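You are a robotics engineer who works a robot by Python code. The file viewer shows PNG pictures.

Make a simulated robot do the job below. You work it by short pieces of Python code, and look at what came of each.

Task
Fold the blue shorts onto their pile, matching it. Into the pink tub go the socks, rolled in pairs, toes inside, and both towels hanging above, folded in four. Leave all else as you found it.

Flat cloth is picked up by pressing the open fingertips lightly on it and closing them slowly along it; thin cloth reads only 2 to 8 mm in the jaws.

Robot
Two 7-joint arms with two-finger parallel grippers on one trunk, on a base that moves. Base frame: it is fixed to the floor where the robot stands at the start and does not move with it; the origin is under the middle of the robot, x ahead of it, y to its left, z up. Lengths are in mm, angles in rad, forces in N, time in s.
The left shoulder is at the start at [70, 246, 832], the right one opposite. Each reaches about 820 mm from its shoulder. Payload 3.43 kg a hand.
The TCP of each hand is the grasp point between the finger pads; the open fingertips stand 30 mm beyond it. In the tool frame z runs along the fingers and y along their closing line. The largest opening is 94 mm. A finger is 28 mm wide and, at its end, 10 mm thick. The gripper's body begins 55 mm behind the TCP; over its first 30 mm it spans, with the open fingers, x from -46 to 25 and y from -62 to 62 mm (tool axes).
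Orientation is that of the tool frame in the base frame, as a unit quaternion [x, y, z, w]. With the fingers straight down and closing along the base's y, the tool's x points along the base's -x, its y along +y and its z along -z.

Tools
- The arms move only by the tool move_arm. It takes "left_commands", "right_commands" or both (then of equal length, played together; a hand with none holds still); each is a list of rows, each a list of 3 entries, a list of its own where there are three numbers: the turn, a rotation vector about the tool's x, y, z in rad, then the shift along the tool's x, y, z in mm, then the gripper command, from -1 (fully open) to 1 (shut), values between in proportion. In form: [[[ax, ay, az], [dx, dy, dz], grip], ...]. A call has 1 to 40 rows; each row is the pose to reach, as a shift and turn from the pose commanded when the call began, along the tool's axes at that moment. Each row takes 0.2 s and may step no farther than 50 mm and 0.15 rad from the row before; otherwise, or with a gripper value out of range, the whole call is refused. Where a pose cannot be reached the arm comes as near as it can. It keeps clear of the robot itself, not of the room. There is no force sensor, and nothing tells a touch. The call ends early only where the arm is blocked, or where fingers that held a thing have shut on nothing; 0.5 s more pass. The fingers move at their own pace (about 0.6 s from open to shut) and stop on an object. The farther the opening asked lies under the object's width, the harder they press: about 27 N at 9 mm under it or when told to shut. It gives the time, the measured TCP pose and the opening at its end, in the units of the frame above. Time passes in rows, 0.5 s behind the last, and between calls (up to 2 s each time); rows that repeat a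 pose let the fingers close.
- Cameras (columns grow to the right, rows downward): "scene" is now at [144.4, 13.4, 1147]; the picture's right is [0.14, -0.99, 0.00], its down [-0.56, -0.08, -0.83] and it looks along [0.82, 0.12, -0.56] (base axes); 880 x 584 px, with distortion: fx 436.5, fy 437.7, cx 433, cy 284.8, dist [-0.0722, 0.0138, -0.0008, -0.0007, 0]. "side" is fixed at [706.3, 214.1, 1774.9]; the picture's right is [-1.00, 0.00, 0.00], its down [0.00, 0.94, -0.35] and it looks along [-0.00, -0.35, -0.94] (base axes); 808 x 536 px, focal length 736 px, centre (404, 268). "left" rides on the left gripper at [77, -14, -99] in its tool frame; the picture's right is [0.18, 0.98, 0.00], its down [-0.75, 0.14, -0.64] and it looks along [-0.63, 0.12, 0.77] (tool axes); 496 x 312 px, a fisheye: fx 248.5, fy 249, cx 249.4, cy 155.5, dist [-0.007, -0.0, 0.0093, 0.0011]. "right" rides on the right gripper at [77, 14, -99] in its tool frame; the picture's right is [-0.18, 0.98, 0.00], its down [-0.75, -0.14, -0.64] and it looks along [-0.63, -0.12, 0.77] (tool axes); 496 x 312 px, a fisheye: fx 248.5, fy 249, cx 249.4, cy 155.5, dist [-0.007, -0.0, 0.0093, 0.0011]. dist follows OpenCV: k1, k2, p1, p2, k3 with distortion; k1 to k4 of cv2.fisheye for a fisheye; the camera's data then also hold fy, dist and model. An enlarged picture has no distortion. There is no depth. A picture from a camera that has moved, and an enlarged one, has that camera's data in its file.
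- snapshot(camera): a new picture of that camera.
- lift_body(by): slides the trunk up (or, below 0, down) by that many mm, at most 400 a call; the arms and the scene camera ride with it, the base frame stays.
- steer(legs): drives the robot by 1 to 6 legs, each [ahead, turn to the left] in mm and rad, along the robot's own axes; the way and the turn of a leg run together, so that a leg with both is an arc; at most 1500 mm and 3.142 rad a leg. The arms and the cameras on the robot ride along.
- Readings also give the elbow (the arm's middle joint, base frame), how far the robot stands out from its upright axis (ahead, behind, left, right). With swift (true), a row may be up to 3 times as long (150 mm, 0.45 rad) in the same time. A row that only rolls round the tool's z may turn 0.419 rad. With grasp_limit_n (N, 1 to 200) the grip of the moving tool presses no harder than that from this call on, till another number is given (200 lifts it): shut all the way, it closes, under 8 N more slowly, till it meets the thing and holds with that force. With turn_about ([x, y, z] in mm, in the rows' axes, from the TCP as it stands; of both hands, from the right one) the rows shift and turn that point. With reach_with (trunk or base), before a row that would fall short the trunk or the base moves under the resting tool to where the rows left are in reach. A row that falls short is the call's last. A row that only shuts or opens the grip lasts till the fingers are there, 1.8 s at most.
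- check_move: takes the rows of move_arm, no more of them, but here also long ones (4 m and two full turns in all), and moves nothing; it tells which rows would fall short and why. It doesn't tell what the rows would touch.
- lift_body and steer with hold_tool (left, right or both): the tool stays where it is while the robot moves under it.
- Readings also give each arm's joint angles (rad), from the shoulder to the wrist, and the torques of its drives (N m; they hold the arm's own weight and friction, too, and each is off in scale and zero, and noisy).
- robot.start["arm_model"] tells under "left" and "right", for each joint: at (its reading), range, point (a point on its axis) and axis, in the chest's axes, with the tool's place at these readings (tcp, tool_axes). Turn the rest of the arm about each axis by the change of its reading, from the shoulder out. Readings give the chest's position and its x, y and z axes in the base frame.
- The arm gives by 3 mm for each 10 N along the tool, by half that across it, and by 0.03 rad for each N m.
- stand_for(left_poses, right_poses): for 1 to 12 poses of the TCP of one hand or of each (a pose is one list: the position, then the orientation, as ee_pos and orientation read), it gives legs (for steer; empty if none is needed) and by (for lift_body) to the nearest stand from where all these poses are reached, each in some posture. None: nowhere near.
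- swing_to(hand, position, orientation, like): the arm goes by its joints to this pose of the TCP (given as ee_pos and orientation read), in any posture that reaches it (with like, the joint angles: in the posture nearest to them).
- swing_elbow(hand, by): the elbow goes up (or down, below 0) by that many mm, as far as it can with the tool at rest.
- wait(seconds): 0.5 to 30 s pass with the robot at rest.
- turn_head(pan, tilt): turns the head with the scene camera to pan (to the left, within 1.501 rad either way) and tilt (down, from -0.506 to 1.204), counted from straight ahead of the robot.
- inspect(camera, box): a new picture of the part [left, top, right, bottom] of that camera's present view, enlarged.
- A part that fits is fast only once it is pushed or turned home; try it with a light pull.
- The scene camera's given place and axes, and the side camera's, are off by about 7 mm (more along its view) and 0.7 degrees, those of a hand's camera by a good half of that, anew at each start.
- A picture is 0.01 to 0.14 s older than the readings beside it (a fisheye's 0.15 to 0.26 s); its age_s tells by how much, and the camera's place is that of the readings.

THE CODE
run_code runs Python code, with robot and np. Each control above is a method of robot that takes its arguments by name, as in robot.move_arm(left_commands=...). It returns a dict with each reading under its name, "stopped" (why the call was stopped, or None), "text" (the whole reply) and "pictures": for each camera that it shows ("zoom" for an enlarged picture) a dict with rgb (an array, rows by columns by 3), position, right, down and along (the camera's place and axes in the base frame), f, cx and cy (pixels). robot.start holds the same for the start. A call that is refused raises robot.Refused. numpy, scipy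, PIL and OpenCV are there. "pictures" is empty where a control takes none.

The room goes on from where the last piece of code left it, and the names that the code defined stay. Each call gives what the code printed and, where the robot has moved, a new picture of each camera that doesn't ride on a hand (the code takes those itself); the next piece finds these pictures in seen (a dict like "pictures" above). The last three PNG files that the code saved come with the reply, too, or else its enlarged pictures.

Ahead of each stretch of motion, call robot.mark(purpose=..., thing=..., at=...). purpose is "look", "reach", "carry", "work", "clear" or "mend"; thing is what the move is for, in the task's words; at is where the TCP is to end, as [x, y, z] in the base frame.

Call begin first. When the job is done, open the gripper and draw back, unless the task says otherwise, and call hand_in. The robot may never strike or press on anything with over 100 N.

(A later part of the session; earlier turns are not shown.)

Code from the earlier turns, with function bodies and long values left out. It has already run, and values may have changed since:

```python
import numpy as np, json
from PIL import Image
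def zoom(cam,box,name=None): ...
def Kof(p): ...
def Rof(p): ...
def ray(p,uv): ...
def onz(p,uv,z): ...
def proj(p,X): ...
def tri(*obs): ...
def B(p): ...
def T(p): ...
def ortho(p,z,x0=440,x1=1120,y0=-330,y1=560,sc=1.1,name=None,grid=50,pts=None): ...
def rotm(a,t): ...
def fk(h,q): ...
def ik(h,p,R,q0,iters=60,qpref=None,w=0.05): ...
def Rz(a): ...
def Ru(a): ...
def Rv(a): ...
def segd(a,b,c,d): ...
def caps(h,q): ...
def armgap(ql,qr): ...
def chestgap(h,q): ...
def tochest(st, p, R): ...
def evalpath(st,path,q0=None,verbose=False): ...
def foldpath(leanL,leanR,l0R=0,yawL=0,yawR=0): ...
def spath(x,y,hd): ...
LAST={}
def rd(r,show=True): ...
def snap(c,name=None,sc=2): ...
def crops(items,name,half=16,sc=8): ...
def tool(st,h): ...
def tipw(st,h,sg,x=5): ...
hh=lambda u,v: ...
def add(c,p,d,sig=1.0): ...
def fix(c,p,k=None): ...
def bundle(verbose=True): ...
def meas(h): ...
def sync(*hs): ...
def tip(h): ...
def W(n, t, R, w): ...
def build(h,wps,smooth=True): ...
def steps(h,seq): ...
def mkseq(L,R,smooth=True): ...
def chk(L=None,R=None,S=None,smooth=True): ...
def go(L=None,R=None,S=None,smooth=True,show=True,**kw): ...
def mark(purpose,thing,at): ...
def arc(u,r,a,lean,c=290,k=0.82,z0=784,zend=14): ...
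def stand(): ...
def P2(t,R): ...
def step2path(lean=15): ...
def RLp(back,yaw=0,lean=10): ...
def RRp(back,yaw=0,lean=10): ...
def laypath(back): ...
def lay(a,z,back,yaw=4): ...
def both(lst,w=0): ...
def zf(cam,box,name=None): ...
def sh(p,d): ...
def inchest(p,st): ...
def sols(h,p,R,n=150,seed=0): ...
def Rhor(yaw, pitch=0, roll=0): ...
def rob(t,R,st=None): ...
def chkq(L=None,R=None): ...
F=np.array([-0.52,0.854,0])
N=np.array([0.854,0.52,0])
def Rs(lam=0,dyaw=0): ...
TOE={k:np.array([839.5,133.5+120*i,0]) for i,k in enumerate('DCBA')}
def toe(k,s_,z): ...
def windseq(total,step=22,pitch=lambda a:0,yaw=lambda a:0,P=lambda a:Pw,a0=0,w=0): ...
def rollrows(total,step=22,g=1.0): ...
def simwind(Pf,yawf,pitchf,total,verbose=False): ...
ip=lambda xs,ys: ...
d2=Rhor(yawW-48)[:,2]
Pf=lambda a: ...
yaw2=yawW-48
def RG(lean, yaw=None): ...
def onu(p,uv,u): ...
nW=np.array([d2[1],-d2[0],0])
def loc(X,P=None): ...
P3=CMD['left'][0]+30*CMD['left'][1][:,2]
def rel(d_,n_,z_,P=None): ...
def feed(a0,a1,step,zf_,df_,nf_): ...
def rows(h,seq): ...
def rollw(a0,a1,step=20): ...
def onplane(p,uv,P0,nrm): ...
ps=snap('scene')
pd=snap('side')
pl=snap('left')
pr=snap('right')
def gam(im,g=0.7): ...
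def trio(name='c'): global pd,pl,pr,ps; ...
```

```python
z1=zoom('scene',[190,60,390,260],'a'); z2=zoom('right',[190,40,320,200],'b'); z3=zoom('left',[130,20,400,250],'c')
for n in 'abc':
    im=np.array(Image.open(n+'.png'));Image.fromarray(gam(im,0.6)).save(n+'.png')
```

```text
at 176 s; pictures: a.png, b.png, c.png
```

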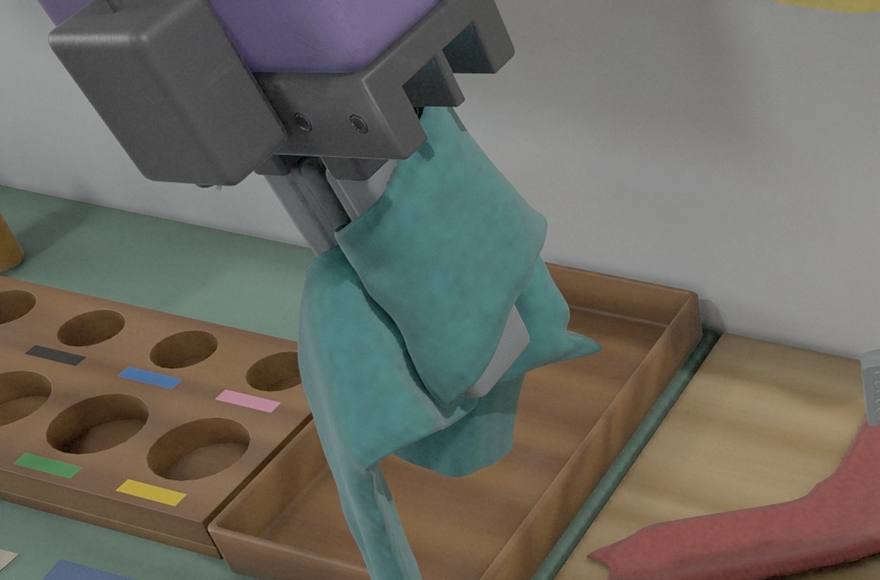

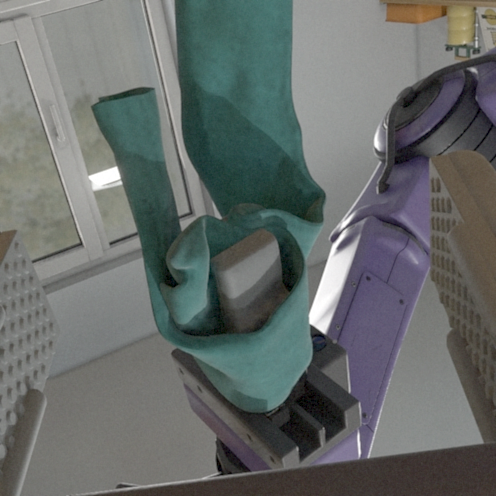

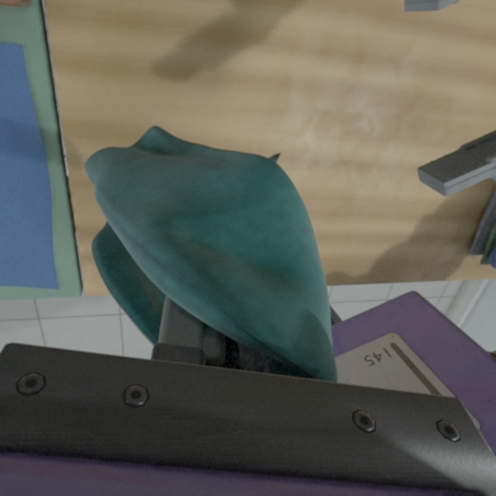

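```python
z1=zf('scene',[190,60,390,360],'a'); z2=zf('right',[160,0,340,200],'b')
for n in 'ab':
    im=np.array(Image.open(n+'.png'));Image.fromarray(gam(im,0.6)).resize((im.shape[1]*2,im.shape[0]*2),Image.BICUBIC).save(n+'.png');print(im.shape)
```

```text
(580, 880, 3)
(496, 496, 3)
at 176 s; pictures: a.png, b.png
```

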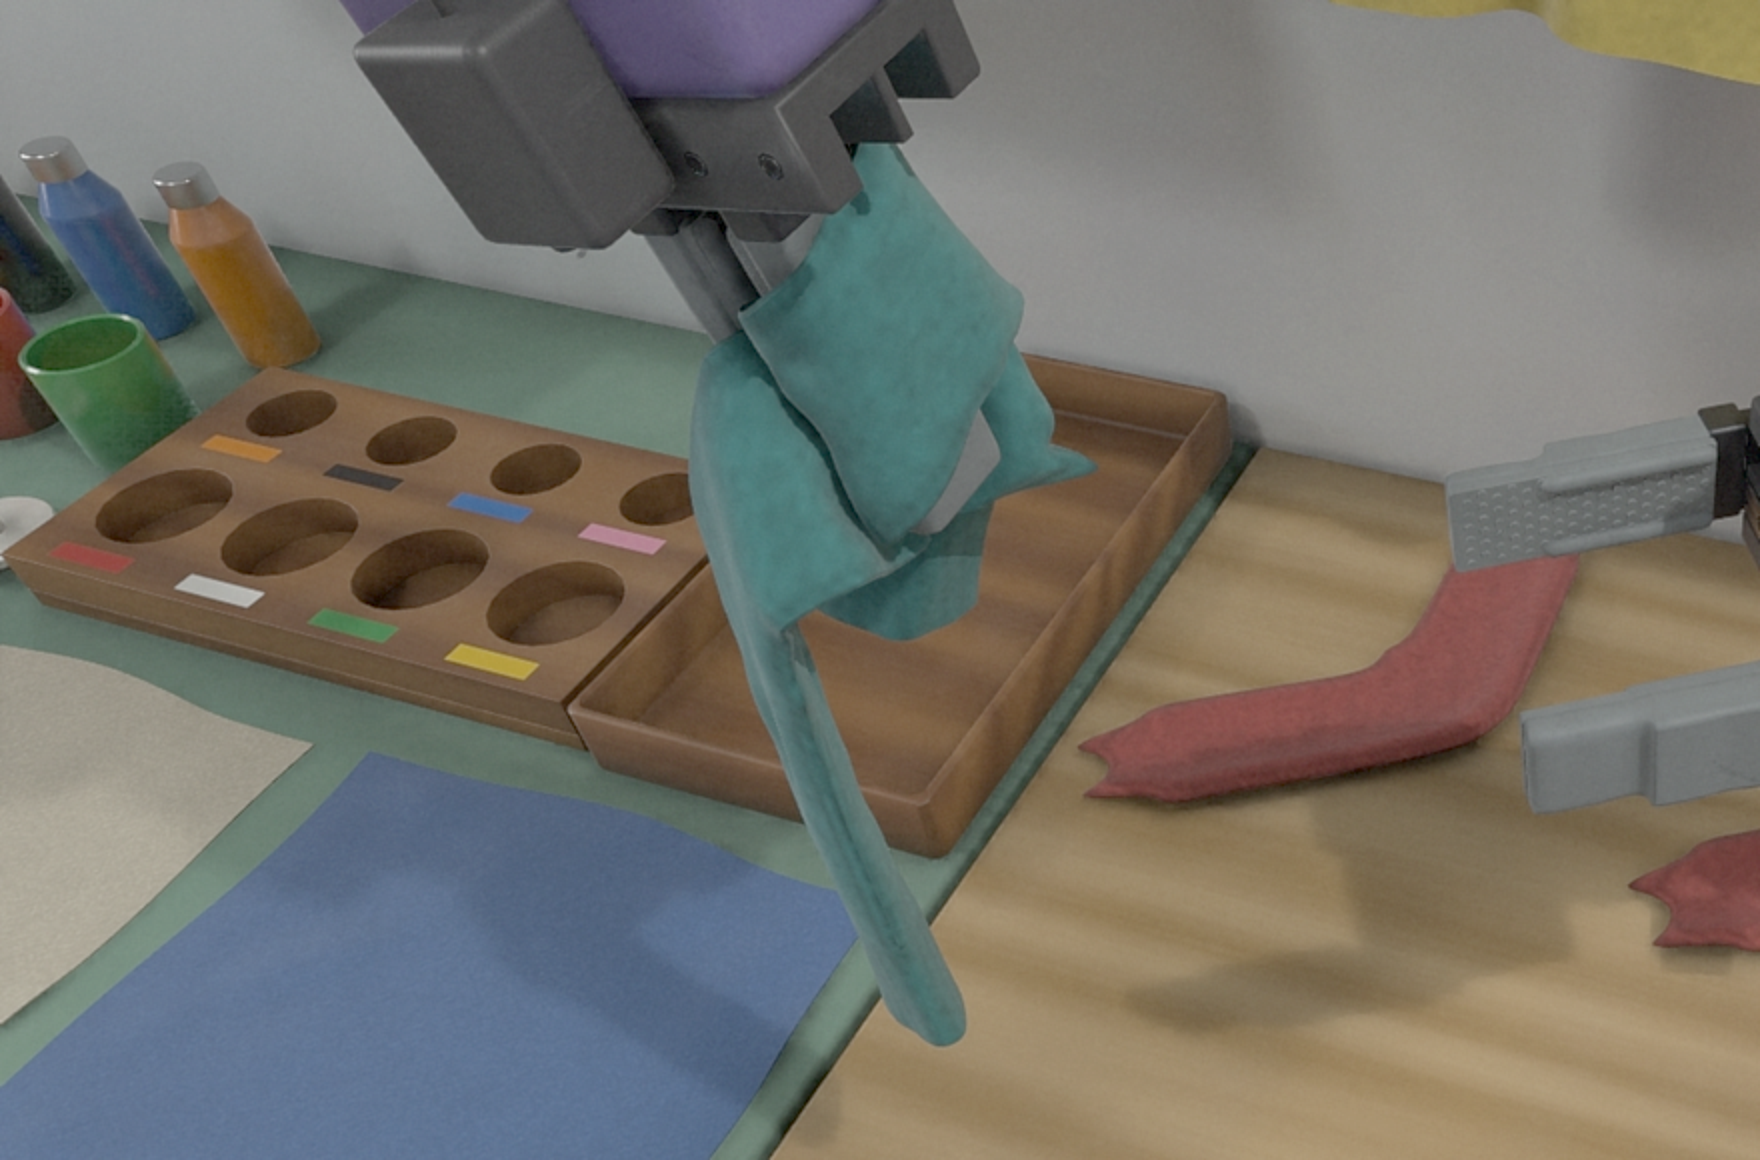

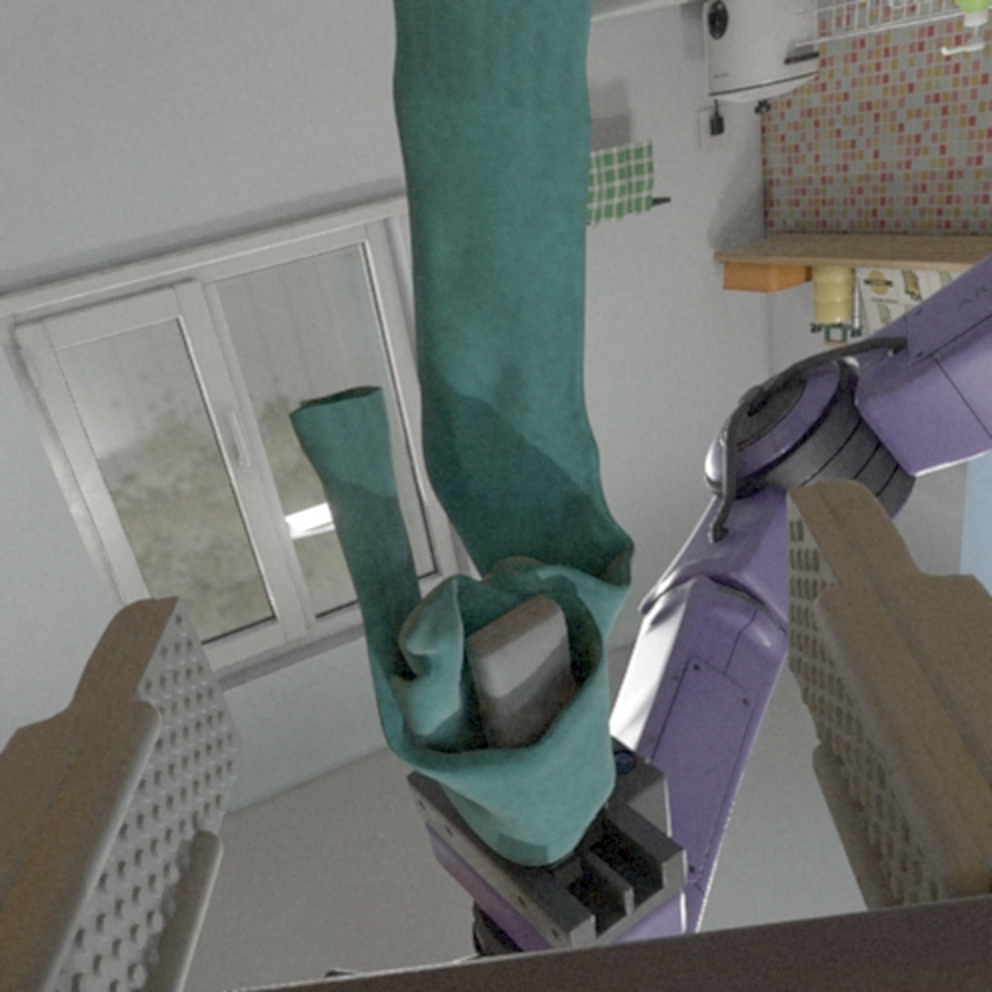

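```python
for a in [(978,605),(905,638),(818,610)]:
    for b in [(293,412),(338,398),(380,388)]:
        X,e=tri((z1,hh(*a)),(z2,hh(*b)));print(a,b,T(X).round(),loc(T(X)),e)
X,e=tri((z1,hh(1095,462)),(z2,hh(405,650)));print('toe',loc(T(X)),e)
X,e=tri((z1,hh(780,625)),(z2,hh(632,560)));print('inner kink',loc(T(X)),e)
X,e=tri((z1,hh(875,145)),(z2,hh(540,863)));print('heel',loc(T(X)),e)
```

```text
(978, 605) (293, 412) [727. 431. 982.] [  0.7 -38.9 -62.2] [2.2, 2.2]
(978, 605) (338, 398) [719. 427. 984.] [  0.5 -29.9 -60.2] [2.0, 2.0]
(978, 605) (380, 388) [712. 423. 987.] [  0.6 -21.4 -57.9] [5.6, 5.6]
(905, 638) (293, 412) [718. 448. 982.] [-18.1 -38.9 -62.9] [8.5, 8.5]
(905, 638) (338, 398) [710. 443. 984.] [-18.1 -29.5 -60.8] [3.9, 3.9]
(905, 638) (380, 388) [702. 439. 986.] [-17.9 -20.6 -58.3] [0.1, 0.1]
(818, 610) (293, 412) [713. 470. 988.] [-40.  -45.5 -56.9] [7.0, 7.0]
(818, 610) (338, 398) [704. 465. 990.] [-39.7 -35.1 -54.7] [2.0, 2.0]
(818, 610) (380, 388) [696. 460. 992.] [-38.9 -25.4 -52.2] [2.2, 2.2]
toe [ 39.4 -19.8 -10. ] [0.3, 0.3]
inner kink [-27.2  41.7   2.9] [1.9, 1.9]
heel [11.5  0.5 81.5] [1.5, 1.5]
at 176 s; pictures: none, as the robot has not moved
```

```python
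PL=tip('left').copy()
Rw=[W(4,rel(50,-30,-46,PL),RG(88),36),W(4,rel(-20,-33,-43,PL),RG(88),36),W(2,rel(-20,-33,-43,PL),RG(88),0)]
r=chk(None,Rw)
if 'every row' in r['text']:
    mark('mend','teal socks',rel(10,-33,-43,PL))
    r=go(None,Rw)
    trio()
```

```text
{'right': (10, (np.float64(25.5), 0.013))}
every row is in reach
t 184.0 stopped None base [338.8, 68.5, 0.212] chest [340.4, 67.4, 981.9]
left tcp [ 689.7  419.  1073.8] tip [ 692.7  413.4 1044.5] open 8.6 q [2.16, 0.53, 1.61, 1.51, -0.21, -2.15, -1.87] elb [ 403.  611. 1131.]
right tcp [ 726.4  420.4 1001.9] tip [ 711.8  446.6 1000.8] open 5.7 q [2.0, 0.65, 1.14, 1.77, 0.74, -0.72, -1.71] elb [ 760.  -70. 1072.]
 err right [-0.  -0.1 -0.7] tq [15.38, 0.15, 9.12, -4.37, 0.54, -0.06, 0.07]
at 184 s; pictures: scene, side, c.png
```

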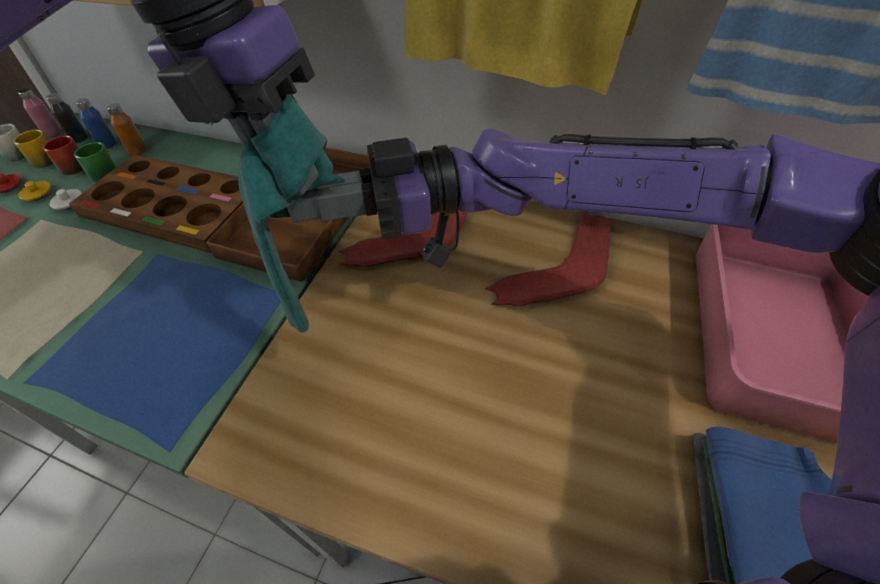

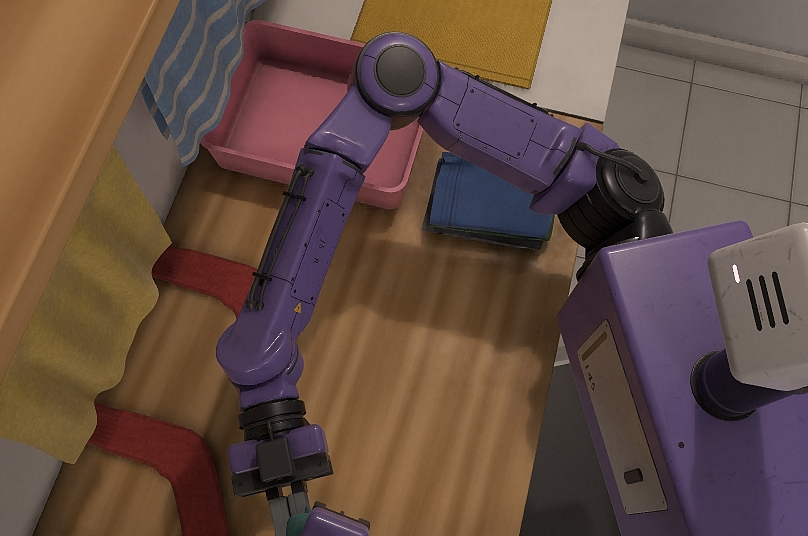

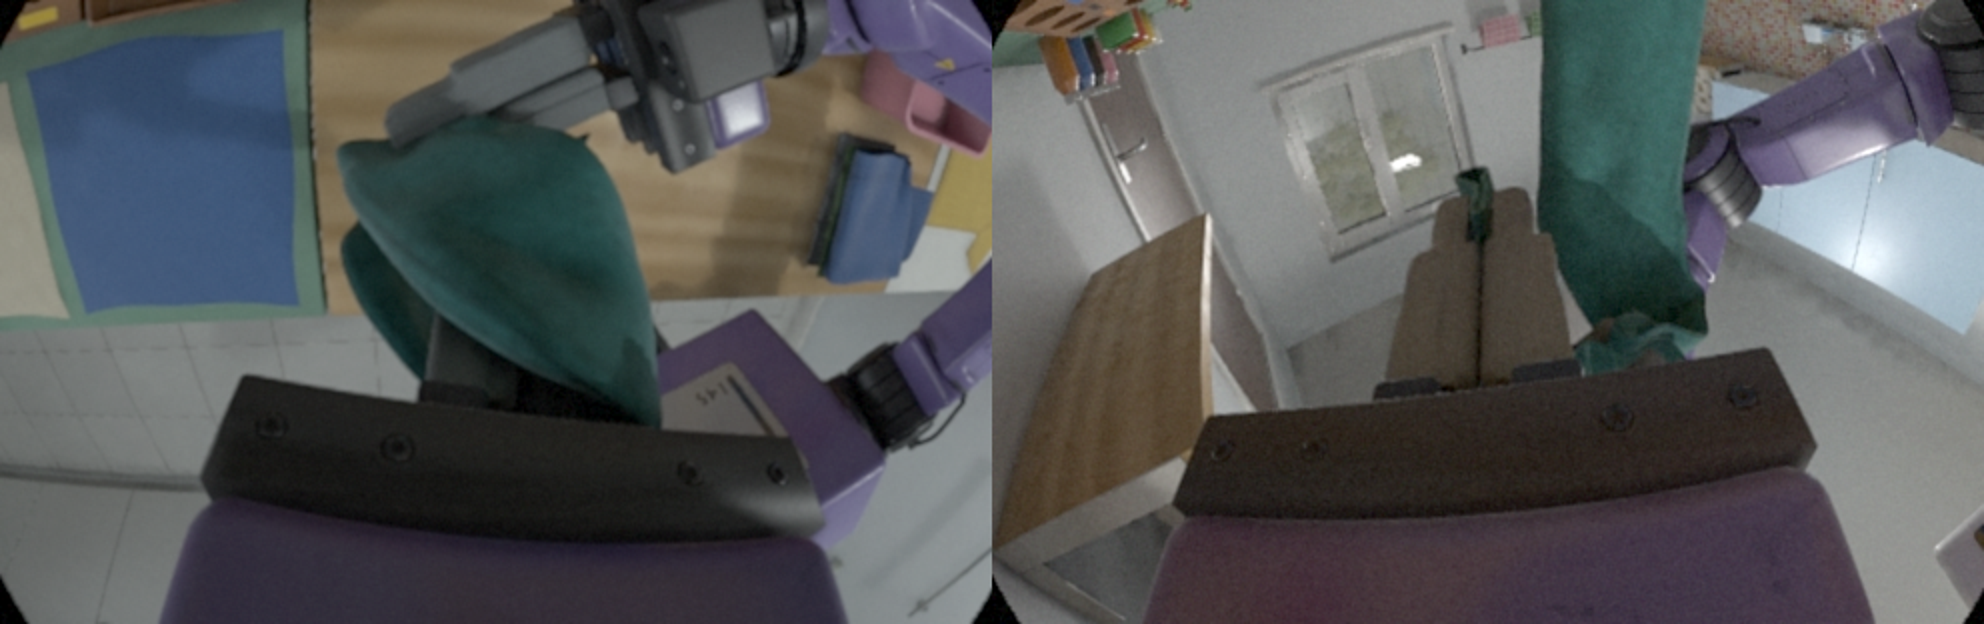

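```python
Rw=[W(3,rel(35,-45,-50,PL),RG(88),0),W(3,rel(80,-15,-68,PL),RG(88),0),W(3,rel(68,35,-92,PL),RG(88),0),W(2,rel(40,55,-105,PL),RG(88),0)]
r=chk(None,Rw)
if 'every row' in r['text']:
    mark('mend','teal socks',rel(70,55,-105,PL))
    r=go(None,Rw)
    trio()
```

```text
{'right': (11, (np.float64(22.3), 0))}
every row is in reach
t 189.4 stopped None base [338.8, 68.5, 0.212] chest [340.4, 67.4, 981.9]
left tcp [ 689.7  419.  1073.8] tip [ 692.7  413.4 1044.5] open 8.6 q [2.16, 0.53, 1.61, 1.51, -0.21, -2.15, -1.87] elb [ 403.  611. 1131.]
right tcp [678.3 326.  940.5] tip [663.8 352.2 939.4] open 5.6 q [1.96, 1.0, 1.04, 2.17, 0.63, -0.64, -1.88] elb [ 742. -163. 1036.]
 err right [-0.   0.5 -0.1] tq [12.33, -0.96, 7.89, -2.62, 0.27, -0.35, 0.09]
at 190 s; pictures: scene, side, c.png
```

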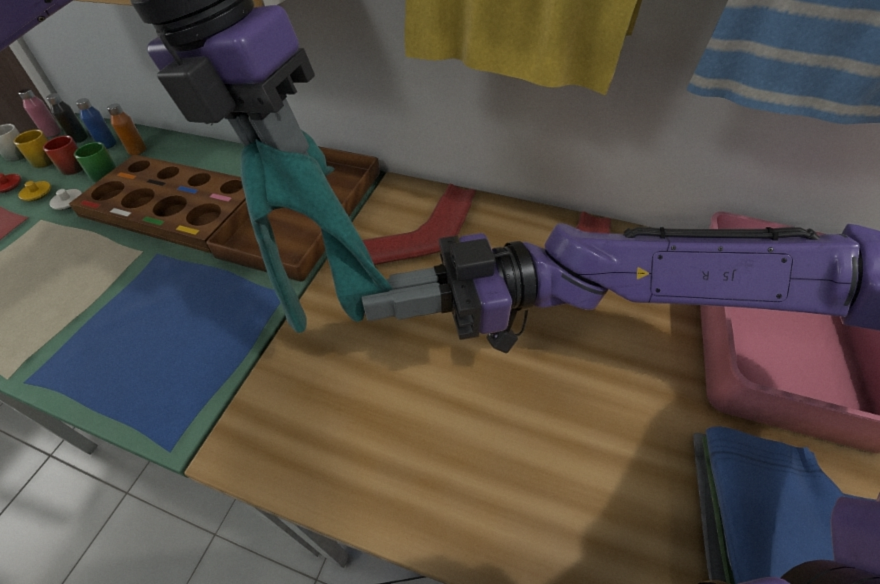

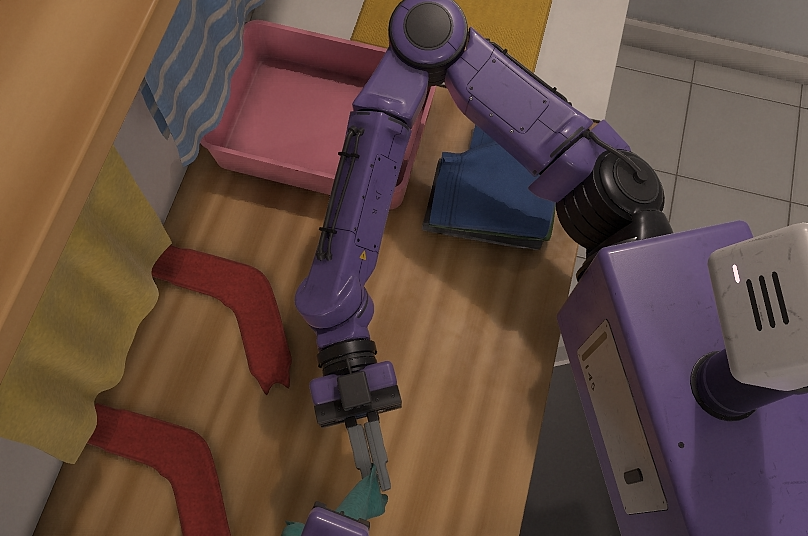

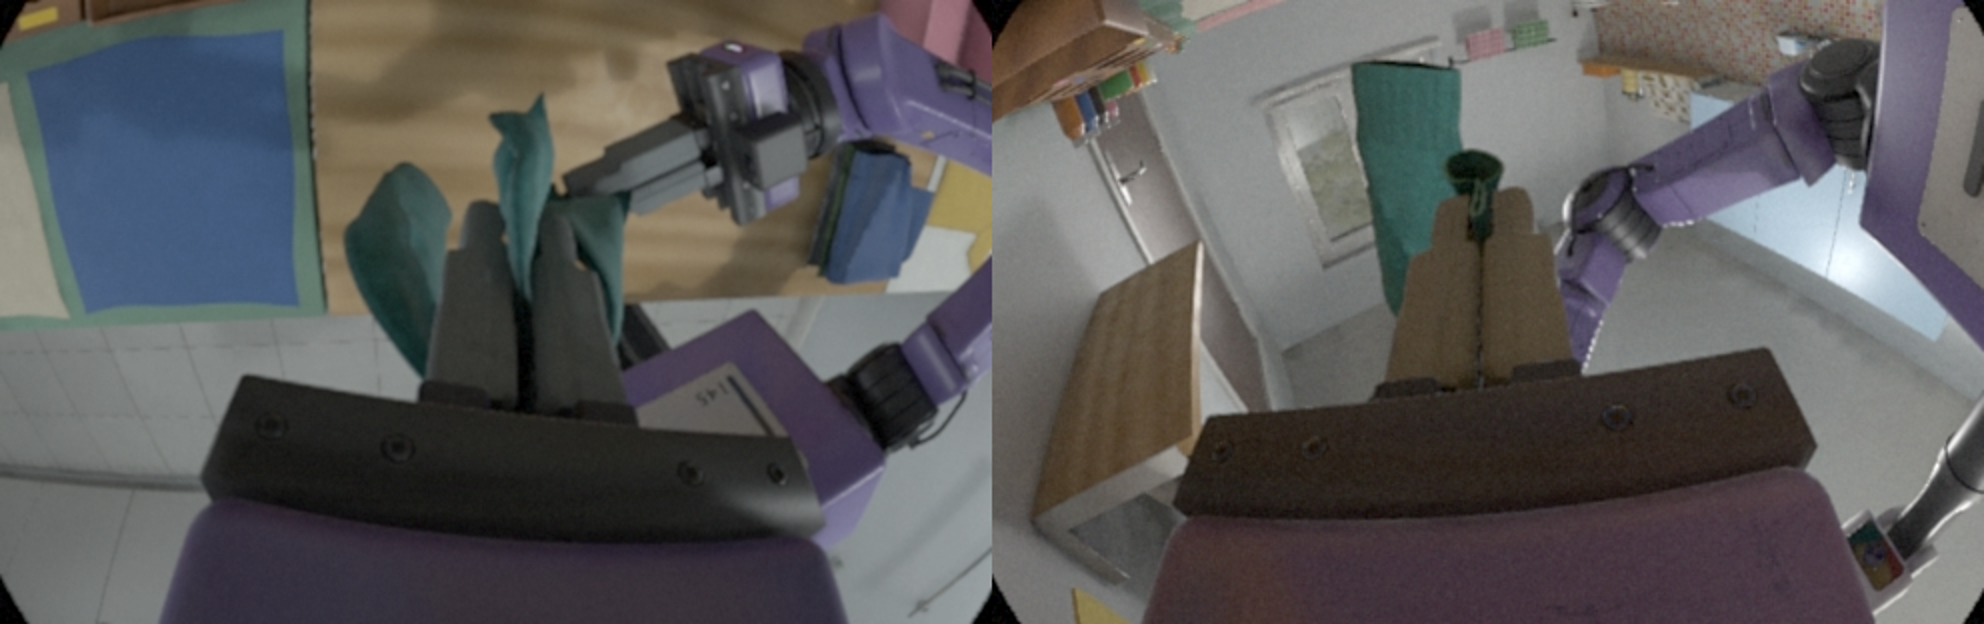

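```python
Lw=[W(2,PL,Rhor(yaw2,-78,-55),0),W(10,P3,Rhor(yaw2,0,-50),0)]
Rw=[W(2,rel(45,55,-105,PL),RG(88),40),W(10,rel(75,25,-155),RG(90),70)]
r=chk(Lw,Rw)
if 'every row' in r['text']:
    mark('mend','teal socks',P3-30*d2)
    r=go(Lw,Rw)
    trio()
```

```text
{'left': (12, (np.float64(10.9), 0.136)), 'right': (12, (np.float64(12.2), 0.003))}
every row is in reach
t 194.9 stopped None base [338.8, 68.5, 0.212] chest [340.5, 67.3, 982.3]
left tcp [ 697.2  405.  1114.8] tip [ 711.7  378.7 1114.8] open 8.6 q [1.32, 0.93, 2.26, 1.94, -0.39, -0.87, -2.82] elb [334. 684. 953.]
right tcp [741.  274.3 959. ] tip [726.5 300.5 959. ] open 70.2 q [2.07, 1.13, 0.94, 2.05, 0.6, -0.93, -1.68] elb [ 720. -198. 1036.]
 err left [-0.3  0.7 -0.2] tq [11.5, -0.16, 9.12, 0.01, 0.59, 0.97, -0.04]
 err right [ 0.2  0.3 -1. ] tq [11.62, -2.3, 8.6, -2.98, 0.69, -0.18, 0.12]
at 195 s; pictures: scene, side, c.png
```

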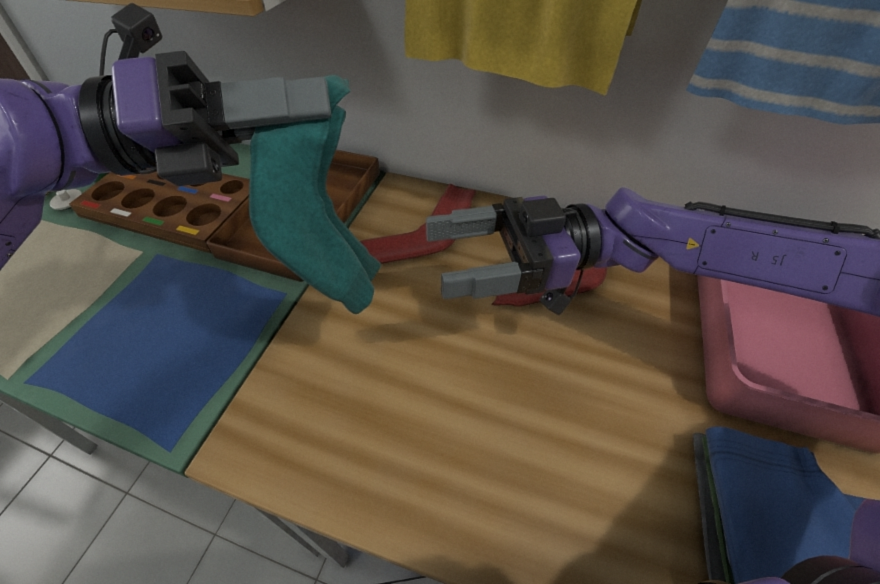

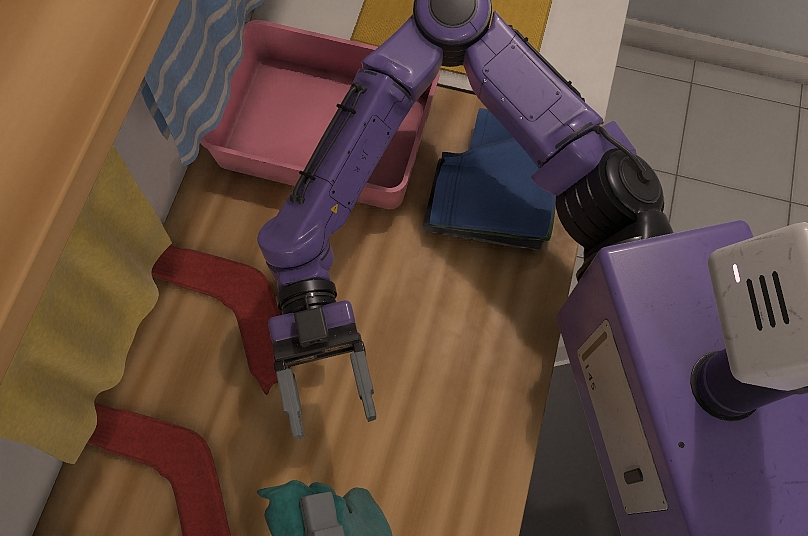

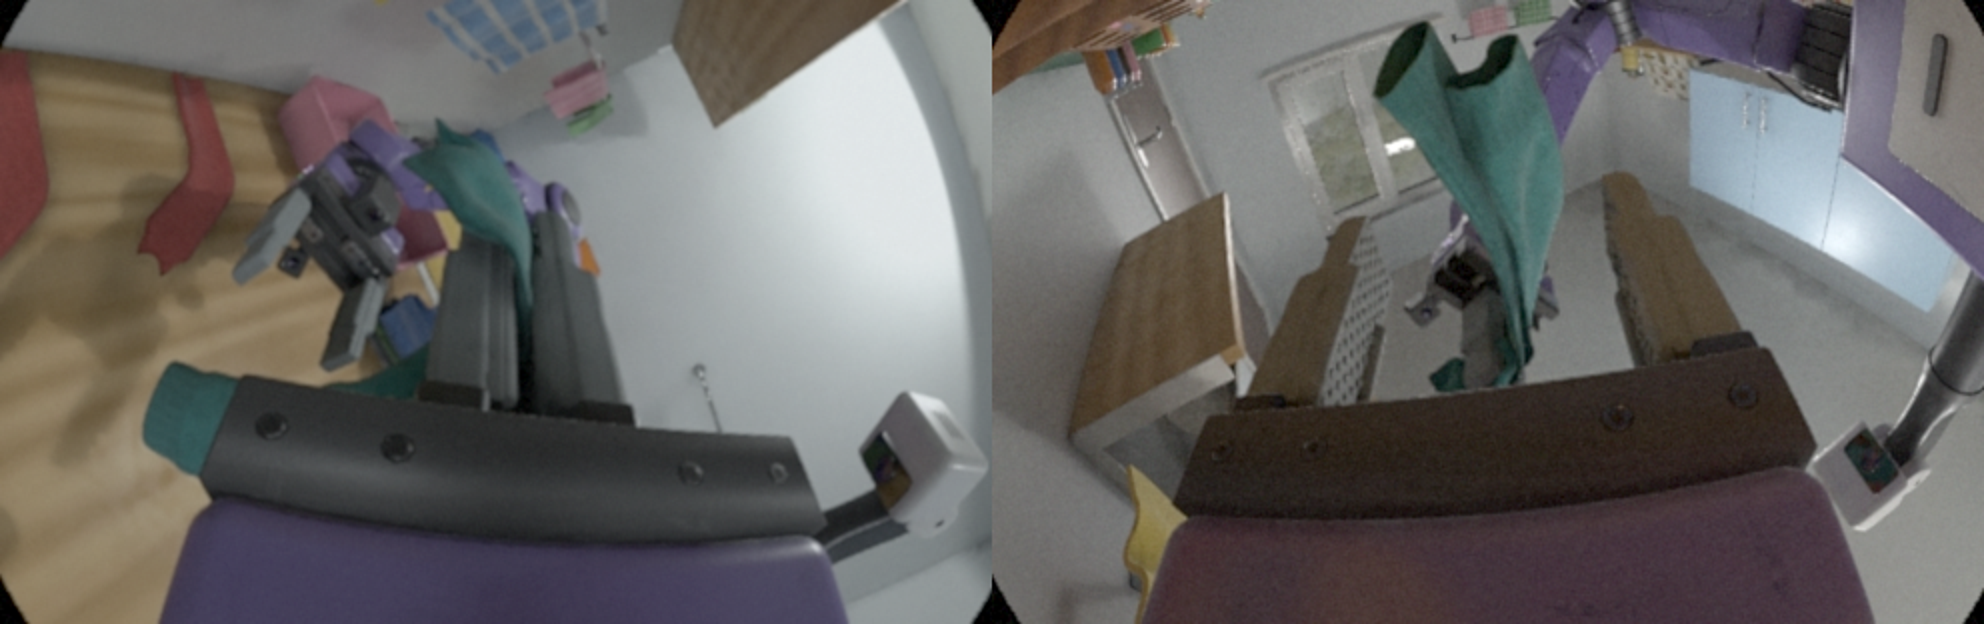

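```python
z1=zf('scene',[200,50,440,330],'a'); z2=zf('right',[160,0,340,200],'b')
for n in 'ab':
    im=np.array(Image.open(n+'.png'));Image.fromarray(gam(im,0.6)).resize((im.shape[1]*2,im.shape[0]*2),Image.BICUBIC).save(n+'.png');print(im.shape)
```

```text
(580, 880, 3)
(496, 496, 3)
at 198 s; pictures: a.png, b.png
```

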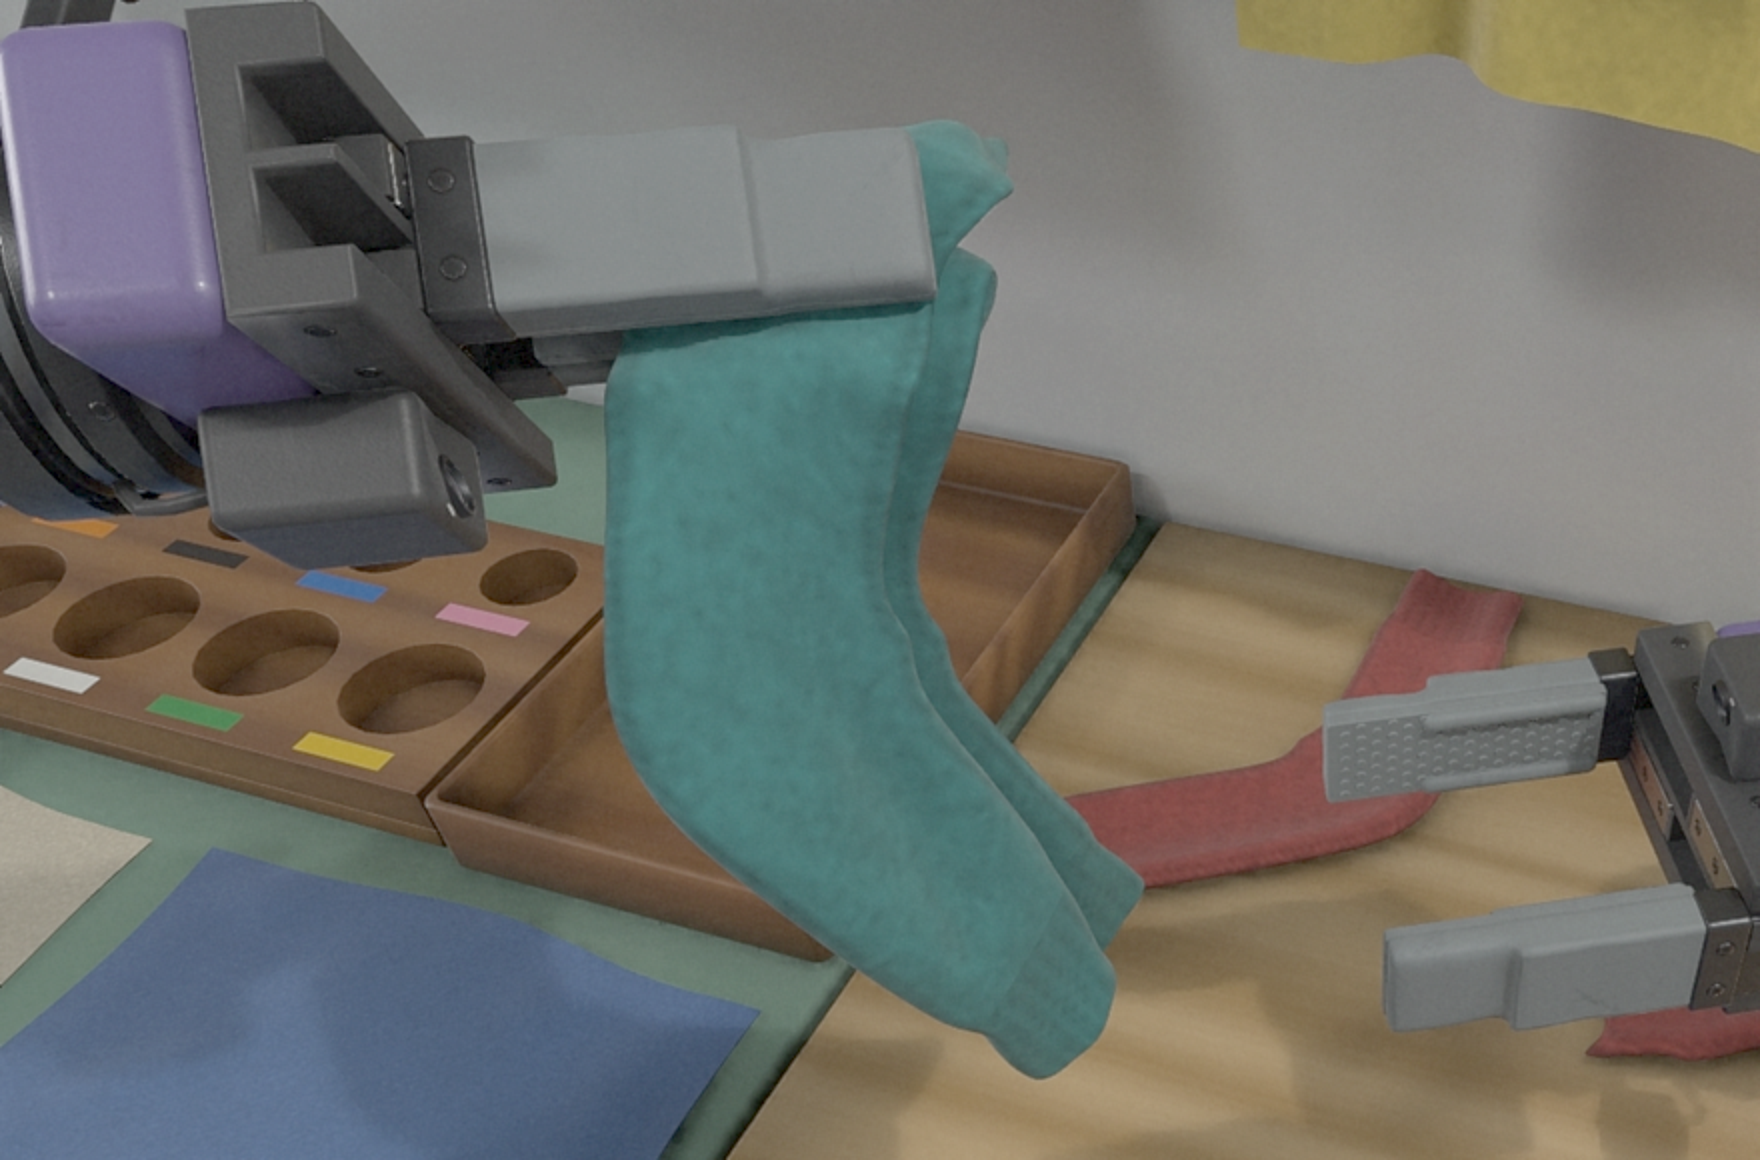

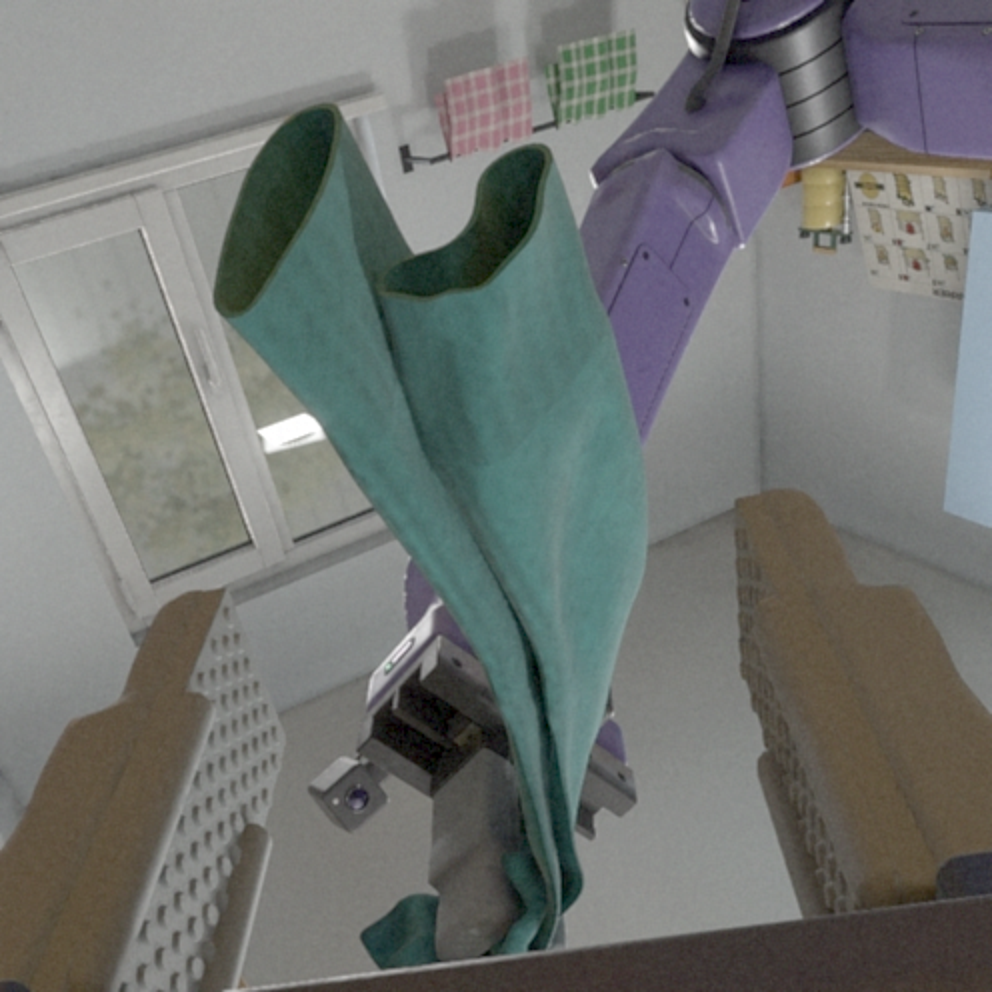

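```python
for nm,a,b in [('outer cuff +d',(1108,965),(388,290)),('outer cuff -d',(1035,1075),(535,148)),('inner +d',(1142,885),(228,312)),('instep',(900,620),(535,680)),('heel',(615,730),(645,530))]:
    X,e=tri((z1,hh(*a)),(z2,hh(*b)));print(nm,loc(T(X)),e)
n_b=B(nW+0)-B(np.zeros(3))
```

```text
outer cuff +d [  12.2   13.8 -190.2] [2.3, 2.3]
outer cuff -d [ -10.7   40.6 -201.6] [0.1, 0.1]
inner +d [  23.8  -13.2 -192.7] [0.1, 0.1]
instep [-22.   19.3 -76.5] [5.2, 5.2]
heel [-78.9  50.7 -80.2] [12.3, 12.3]
at 198 s; pictures: none, as the robot has not moved
```

```python
Rw=[W(2,rel(35,18,-168),RG(90),82),W(4,rel(-38,20,-170),RG(90),80),W(4,rel(-38,22,-170),RG(90),14),W(1,rel(-38,22,-170),RG(90),0)]
r=chk(None,Rw)
if 'every row' in r['text']:
    mark('reach','teal socks',rel(-8,22,-170))
    r=go(None,Rw)
    trio()
```

```text
{'right': (11, (np.float64(23.8), 0.0))}
every row is in reach
t 203.5 stopped None base [338.8, 68.5, 0.212] chest [340.4, 67.4, 982.3]
left tcp [ 697.2  405.  1114.5] tip [ 711.6  378.7 1114.4] open 8.6 q [1.32, 0.93, 2.26, 1.94, -0.39, -0.87, -2.82] elb [334. 684. 953.]
right tcp [688.3 374.9 944.9] tip [673.9 401.2 944.9] open 9.1 q [1.87, 0.83, 1.14, 2.02, 0.74, -0.62, -1.98] elb [ 760. -115. 1033.]
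 err right [-0.5  0.5 -0.1] tq [13.77, 0.1, 8.64, -2.93, 0.37, -0.38, 0.03]
at 204 s; pictures: scene, side, c.png
```

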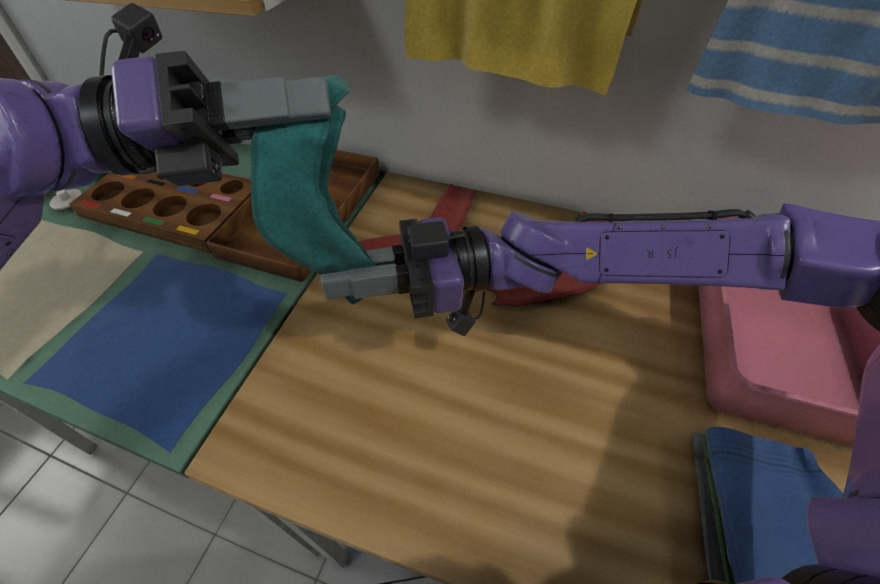

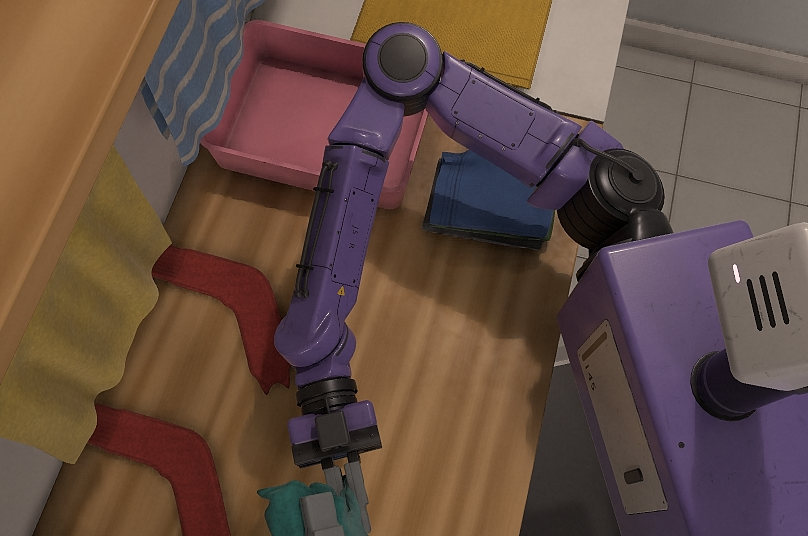

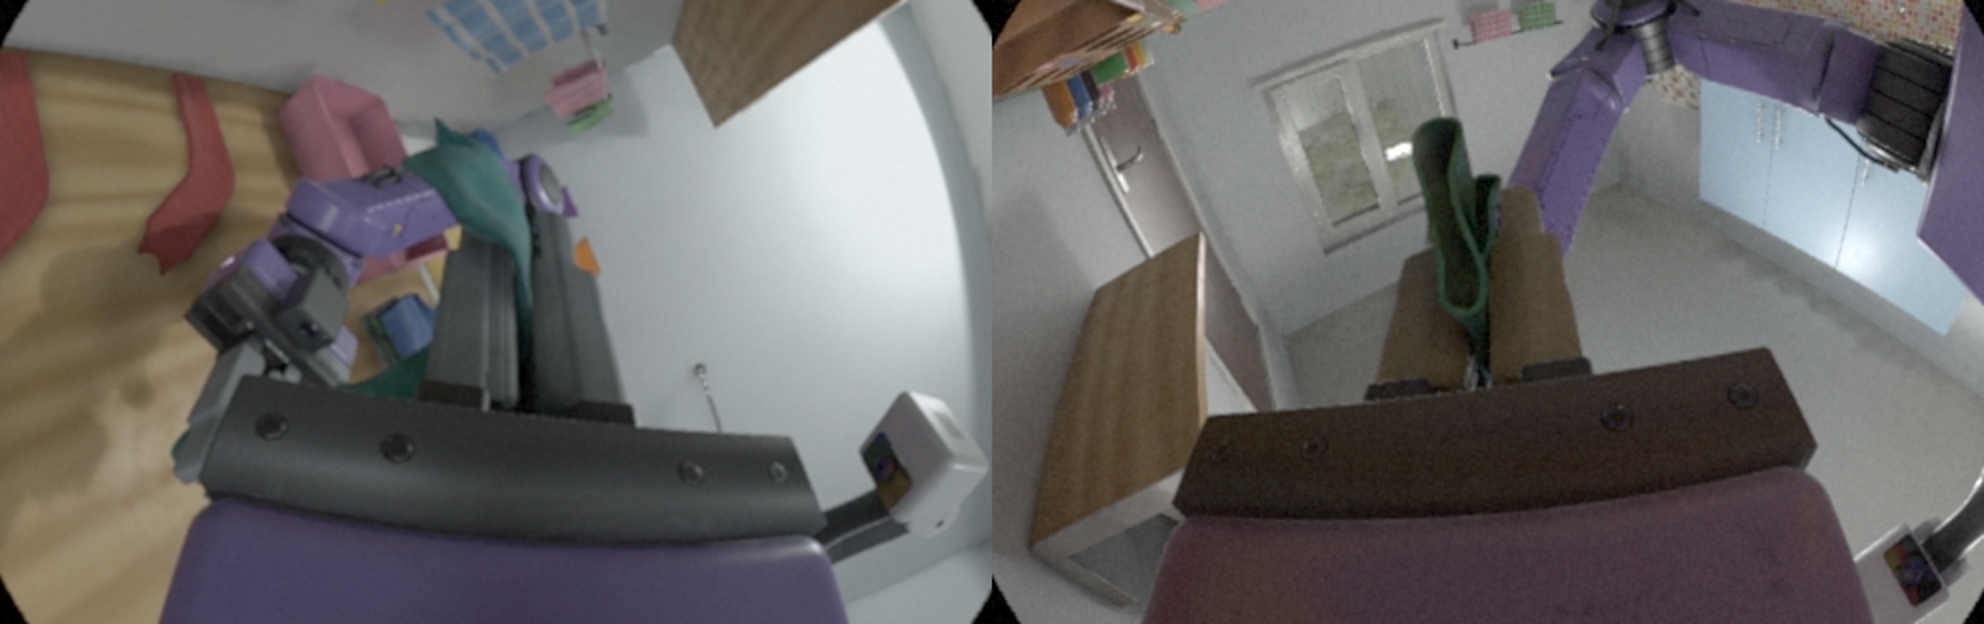

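```python
zf1=ip([50,90,160,270,360,385],[-170,-165,-136,-91,-56,-46]); df1=ip([50,200,280,360],[-38,-40,-46,-50]); nf1=ip([50,100,385],[22,24,25])
Lw,Rw=feed(50,270,20,zf1,df1,nf1)
r=chk(Lw,Rw,smooth=False)
if 'every row' in r['text']:
    mark('work','teal socks',P3-30*d2)
    r=go(Lw,Rw,smooth=False)
    trio()
    z1=zf('scene',[200,30,440,270],'a');Image.fromarray(gam(z1['rgb'],0.6)).save('a.png')
```

```text
{'left': (11, (np.float64(0.0), 0.349)), 'right': (11, (np.float64(8.3), 0.0))}
every row is in reach
t 209.0 stopped None base [338.8, 68.5, 0.212] chest [340.5, 67.4, 982.1]
left tcp [ 697.4  404.8 1115.1] tip [ 711.8  378.6 1115.2] open 8.8 q [2.08, 1.04, 1.37, 1.94, 0.35, -0.76, 0.41] elb [ 293.  682. 1061.]
right tcp [ 683.1  380.2 1023.3] tip [ 668.7  406.6 1023.3] open 9.1 q [2.07, 0.81, 1.14, 2.02, 0.78, -0.61, -1.8] elb [ 748. -118. 1077.]
 err left [-0.2  0.5  0.1] tq [11.53, -3.46, 9.48, -3.14, 0.93, 0.67, 0.15]
 err right [ 0.   0.7 -0.7] tq [13.2, -0.8, 8.21, -4.21, 0.37, -0.17, 0.05]
at 210 s; pictures: scene, side, c.png, a.png
```

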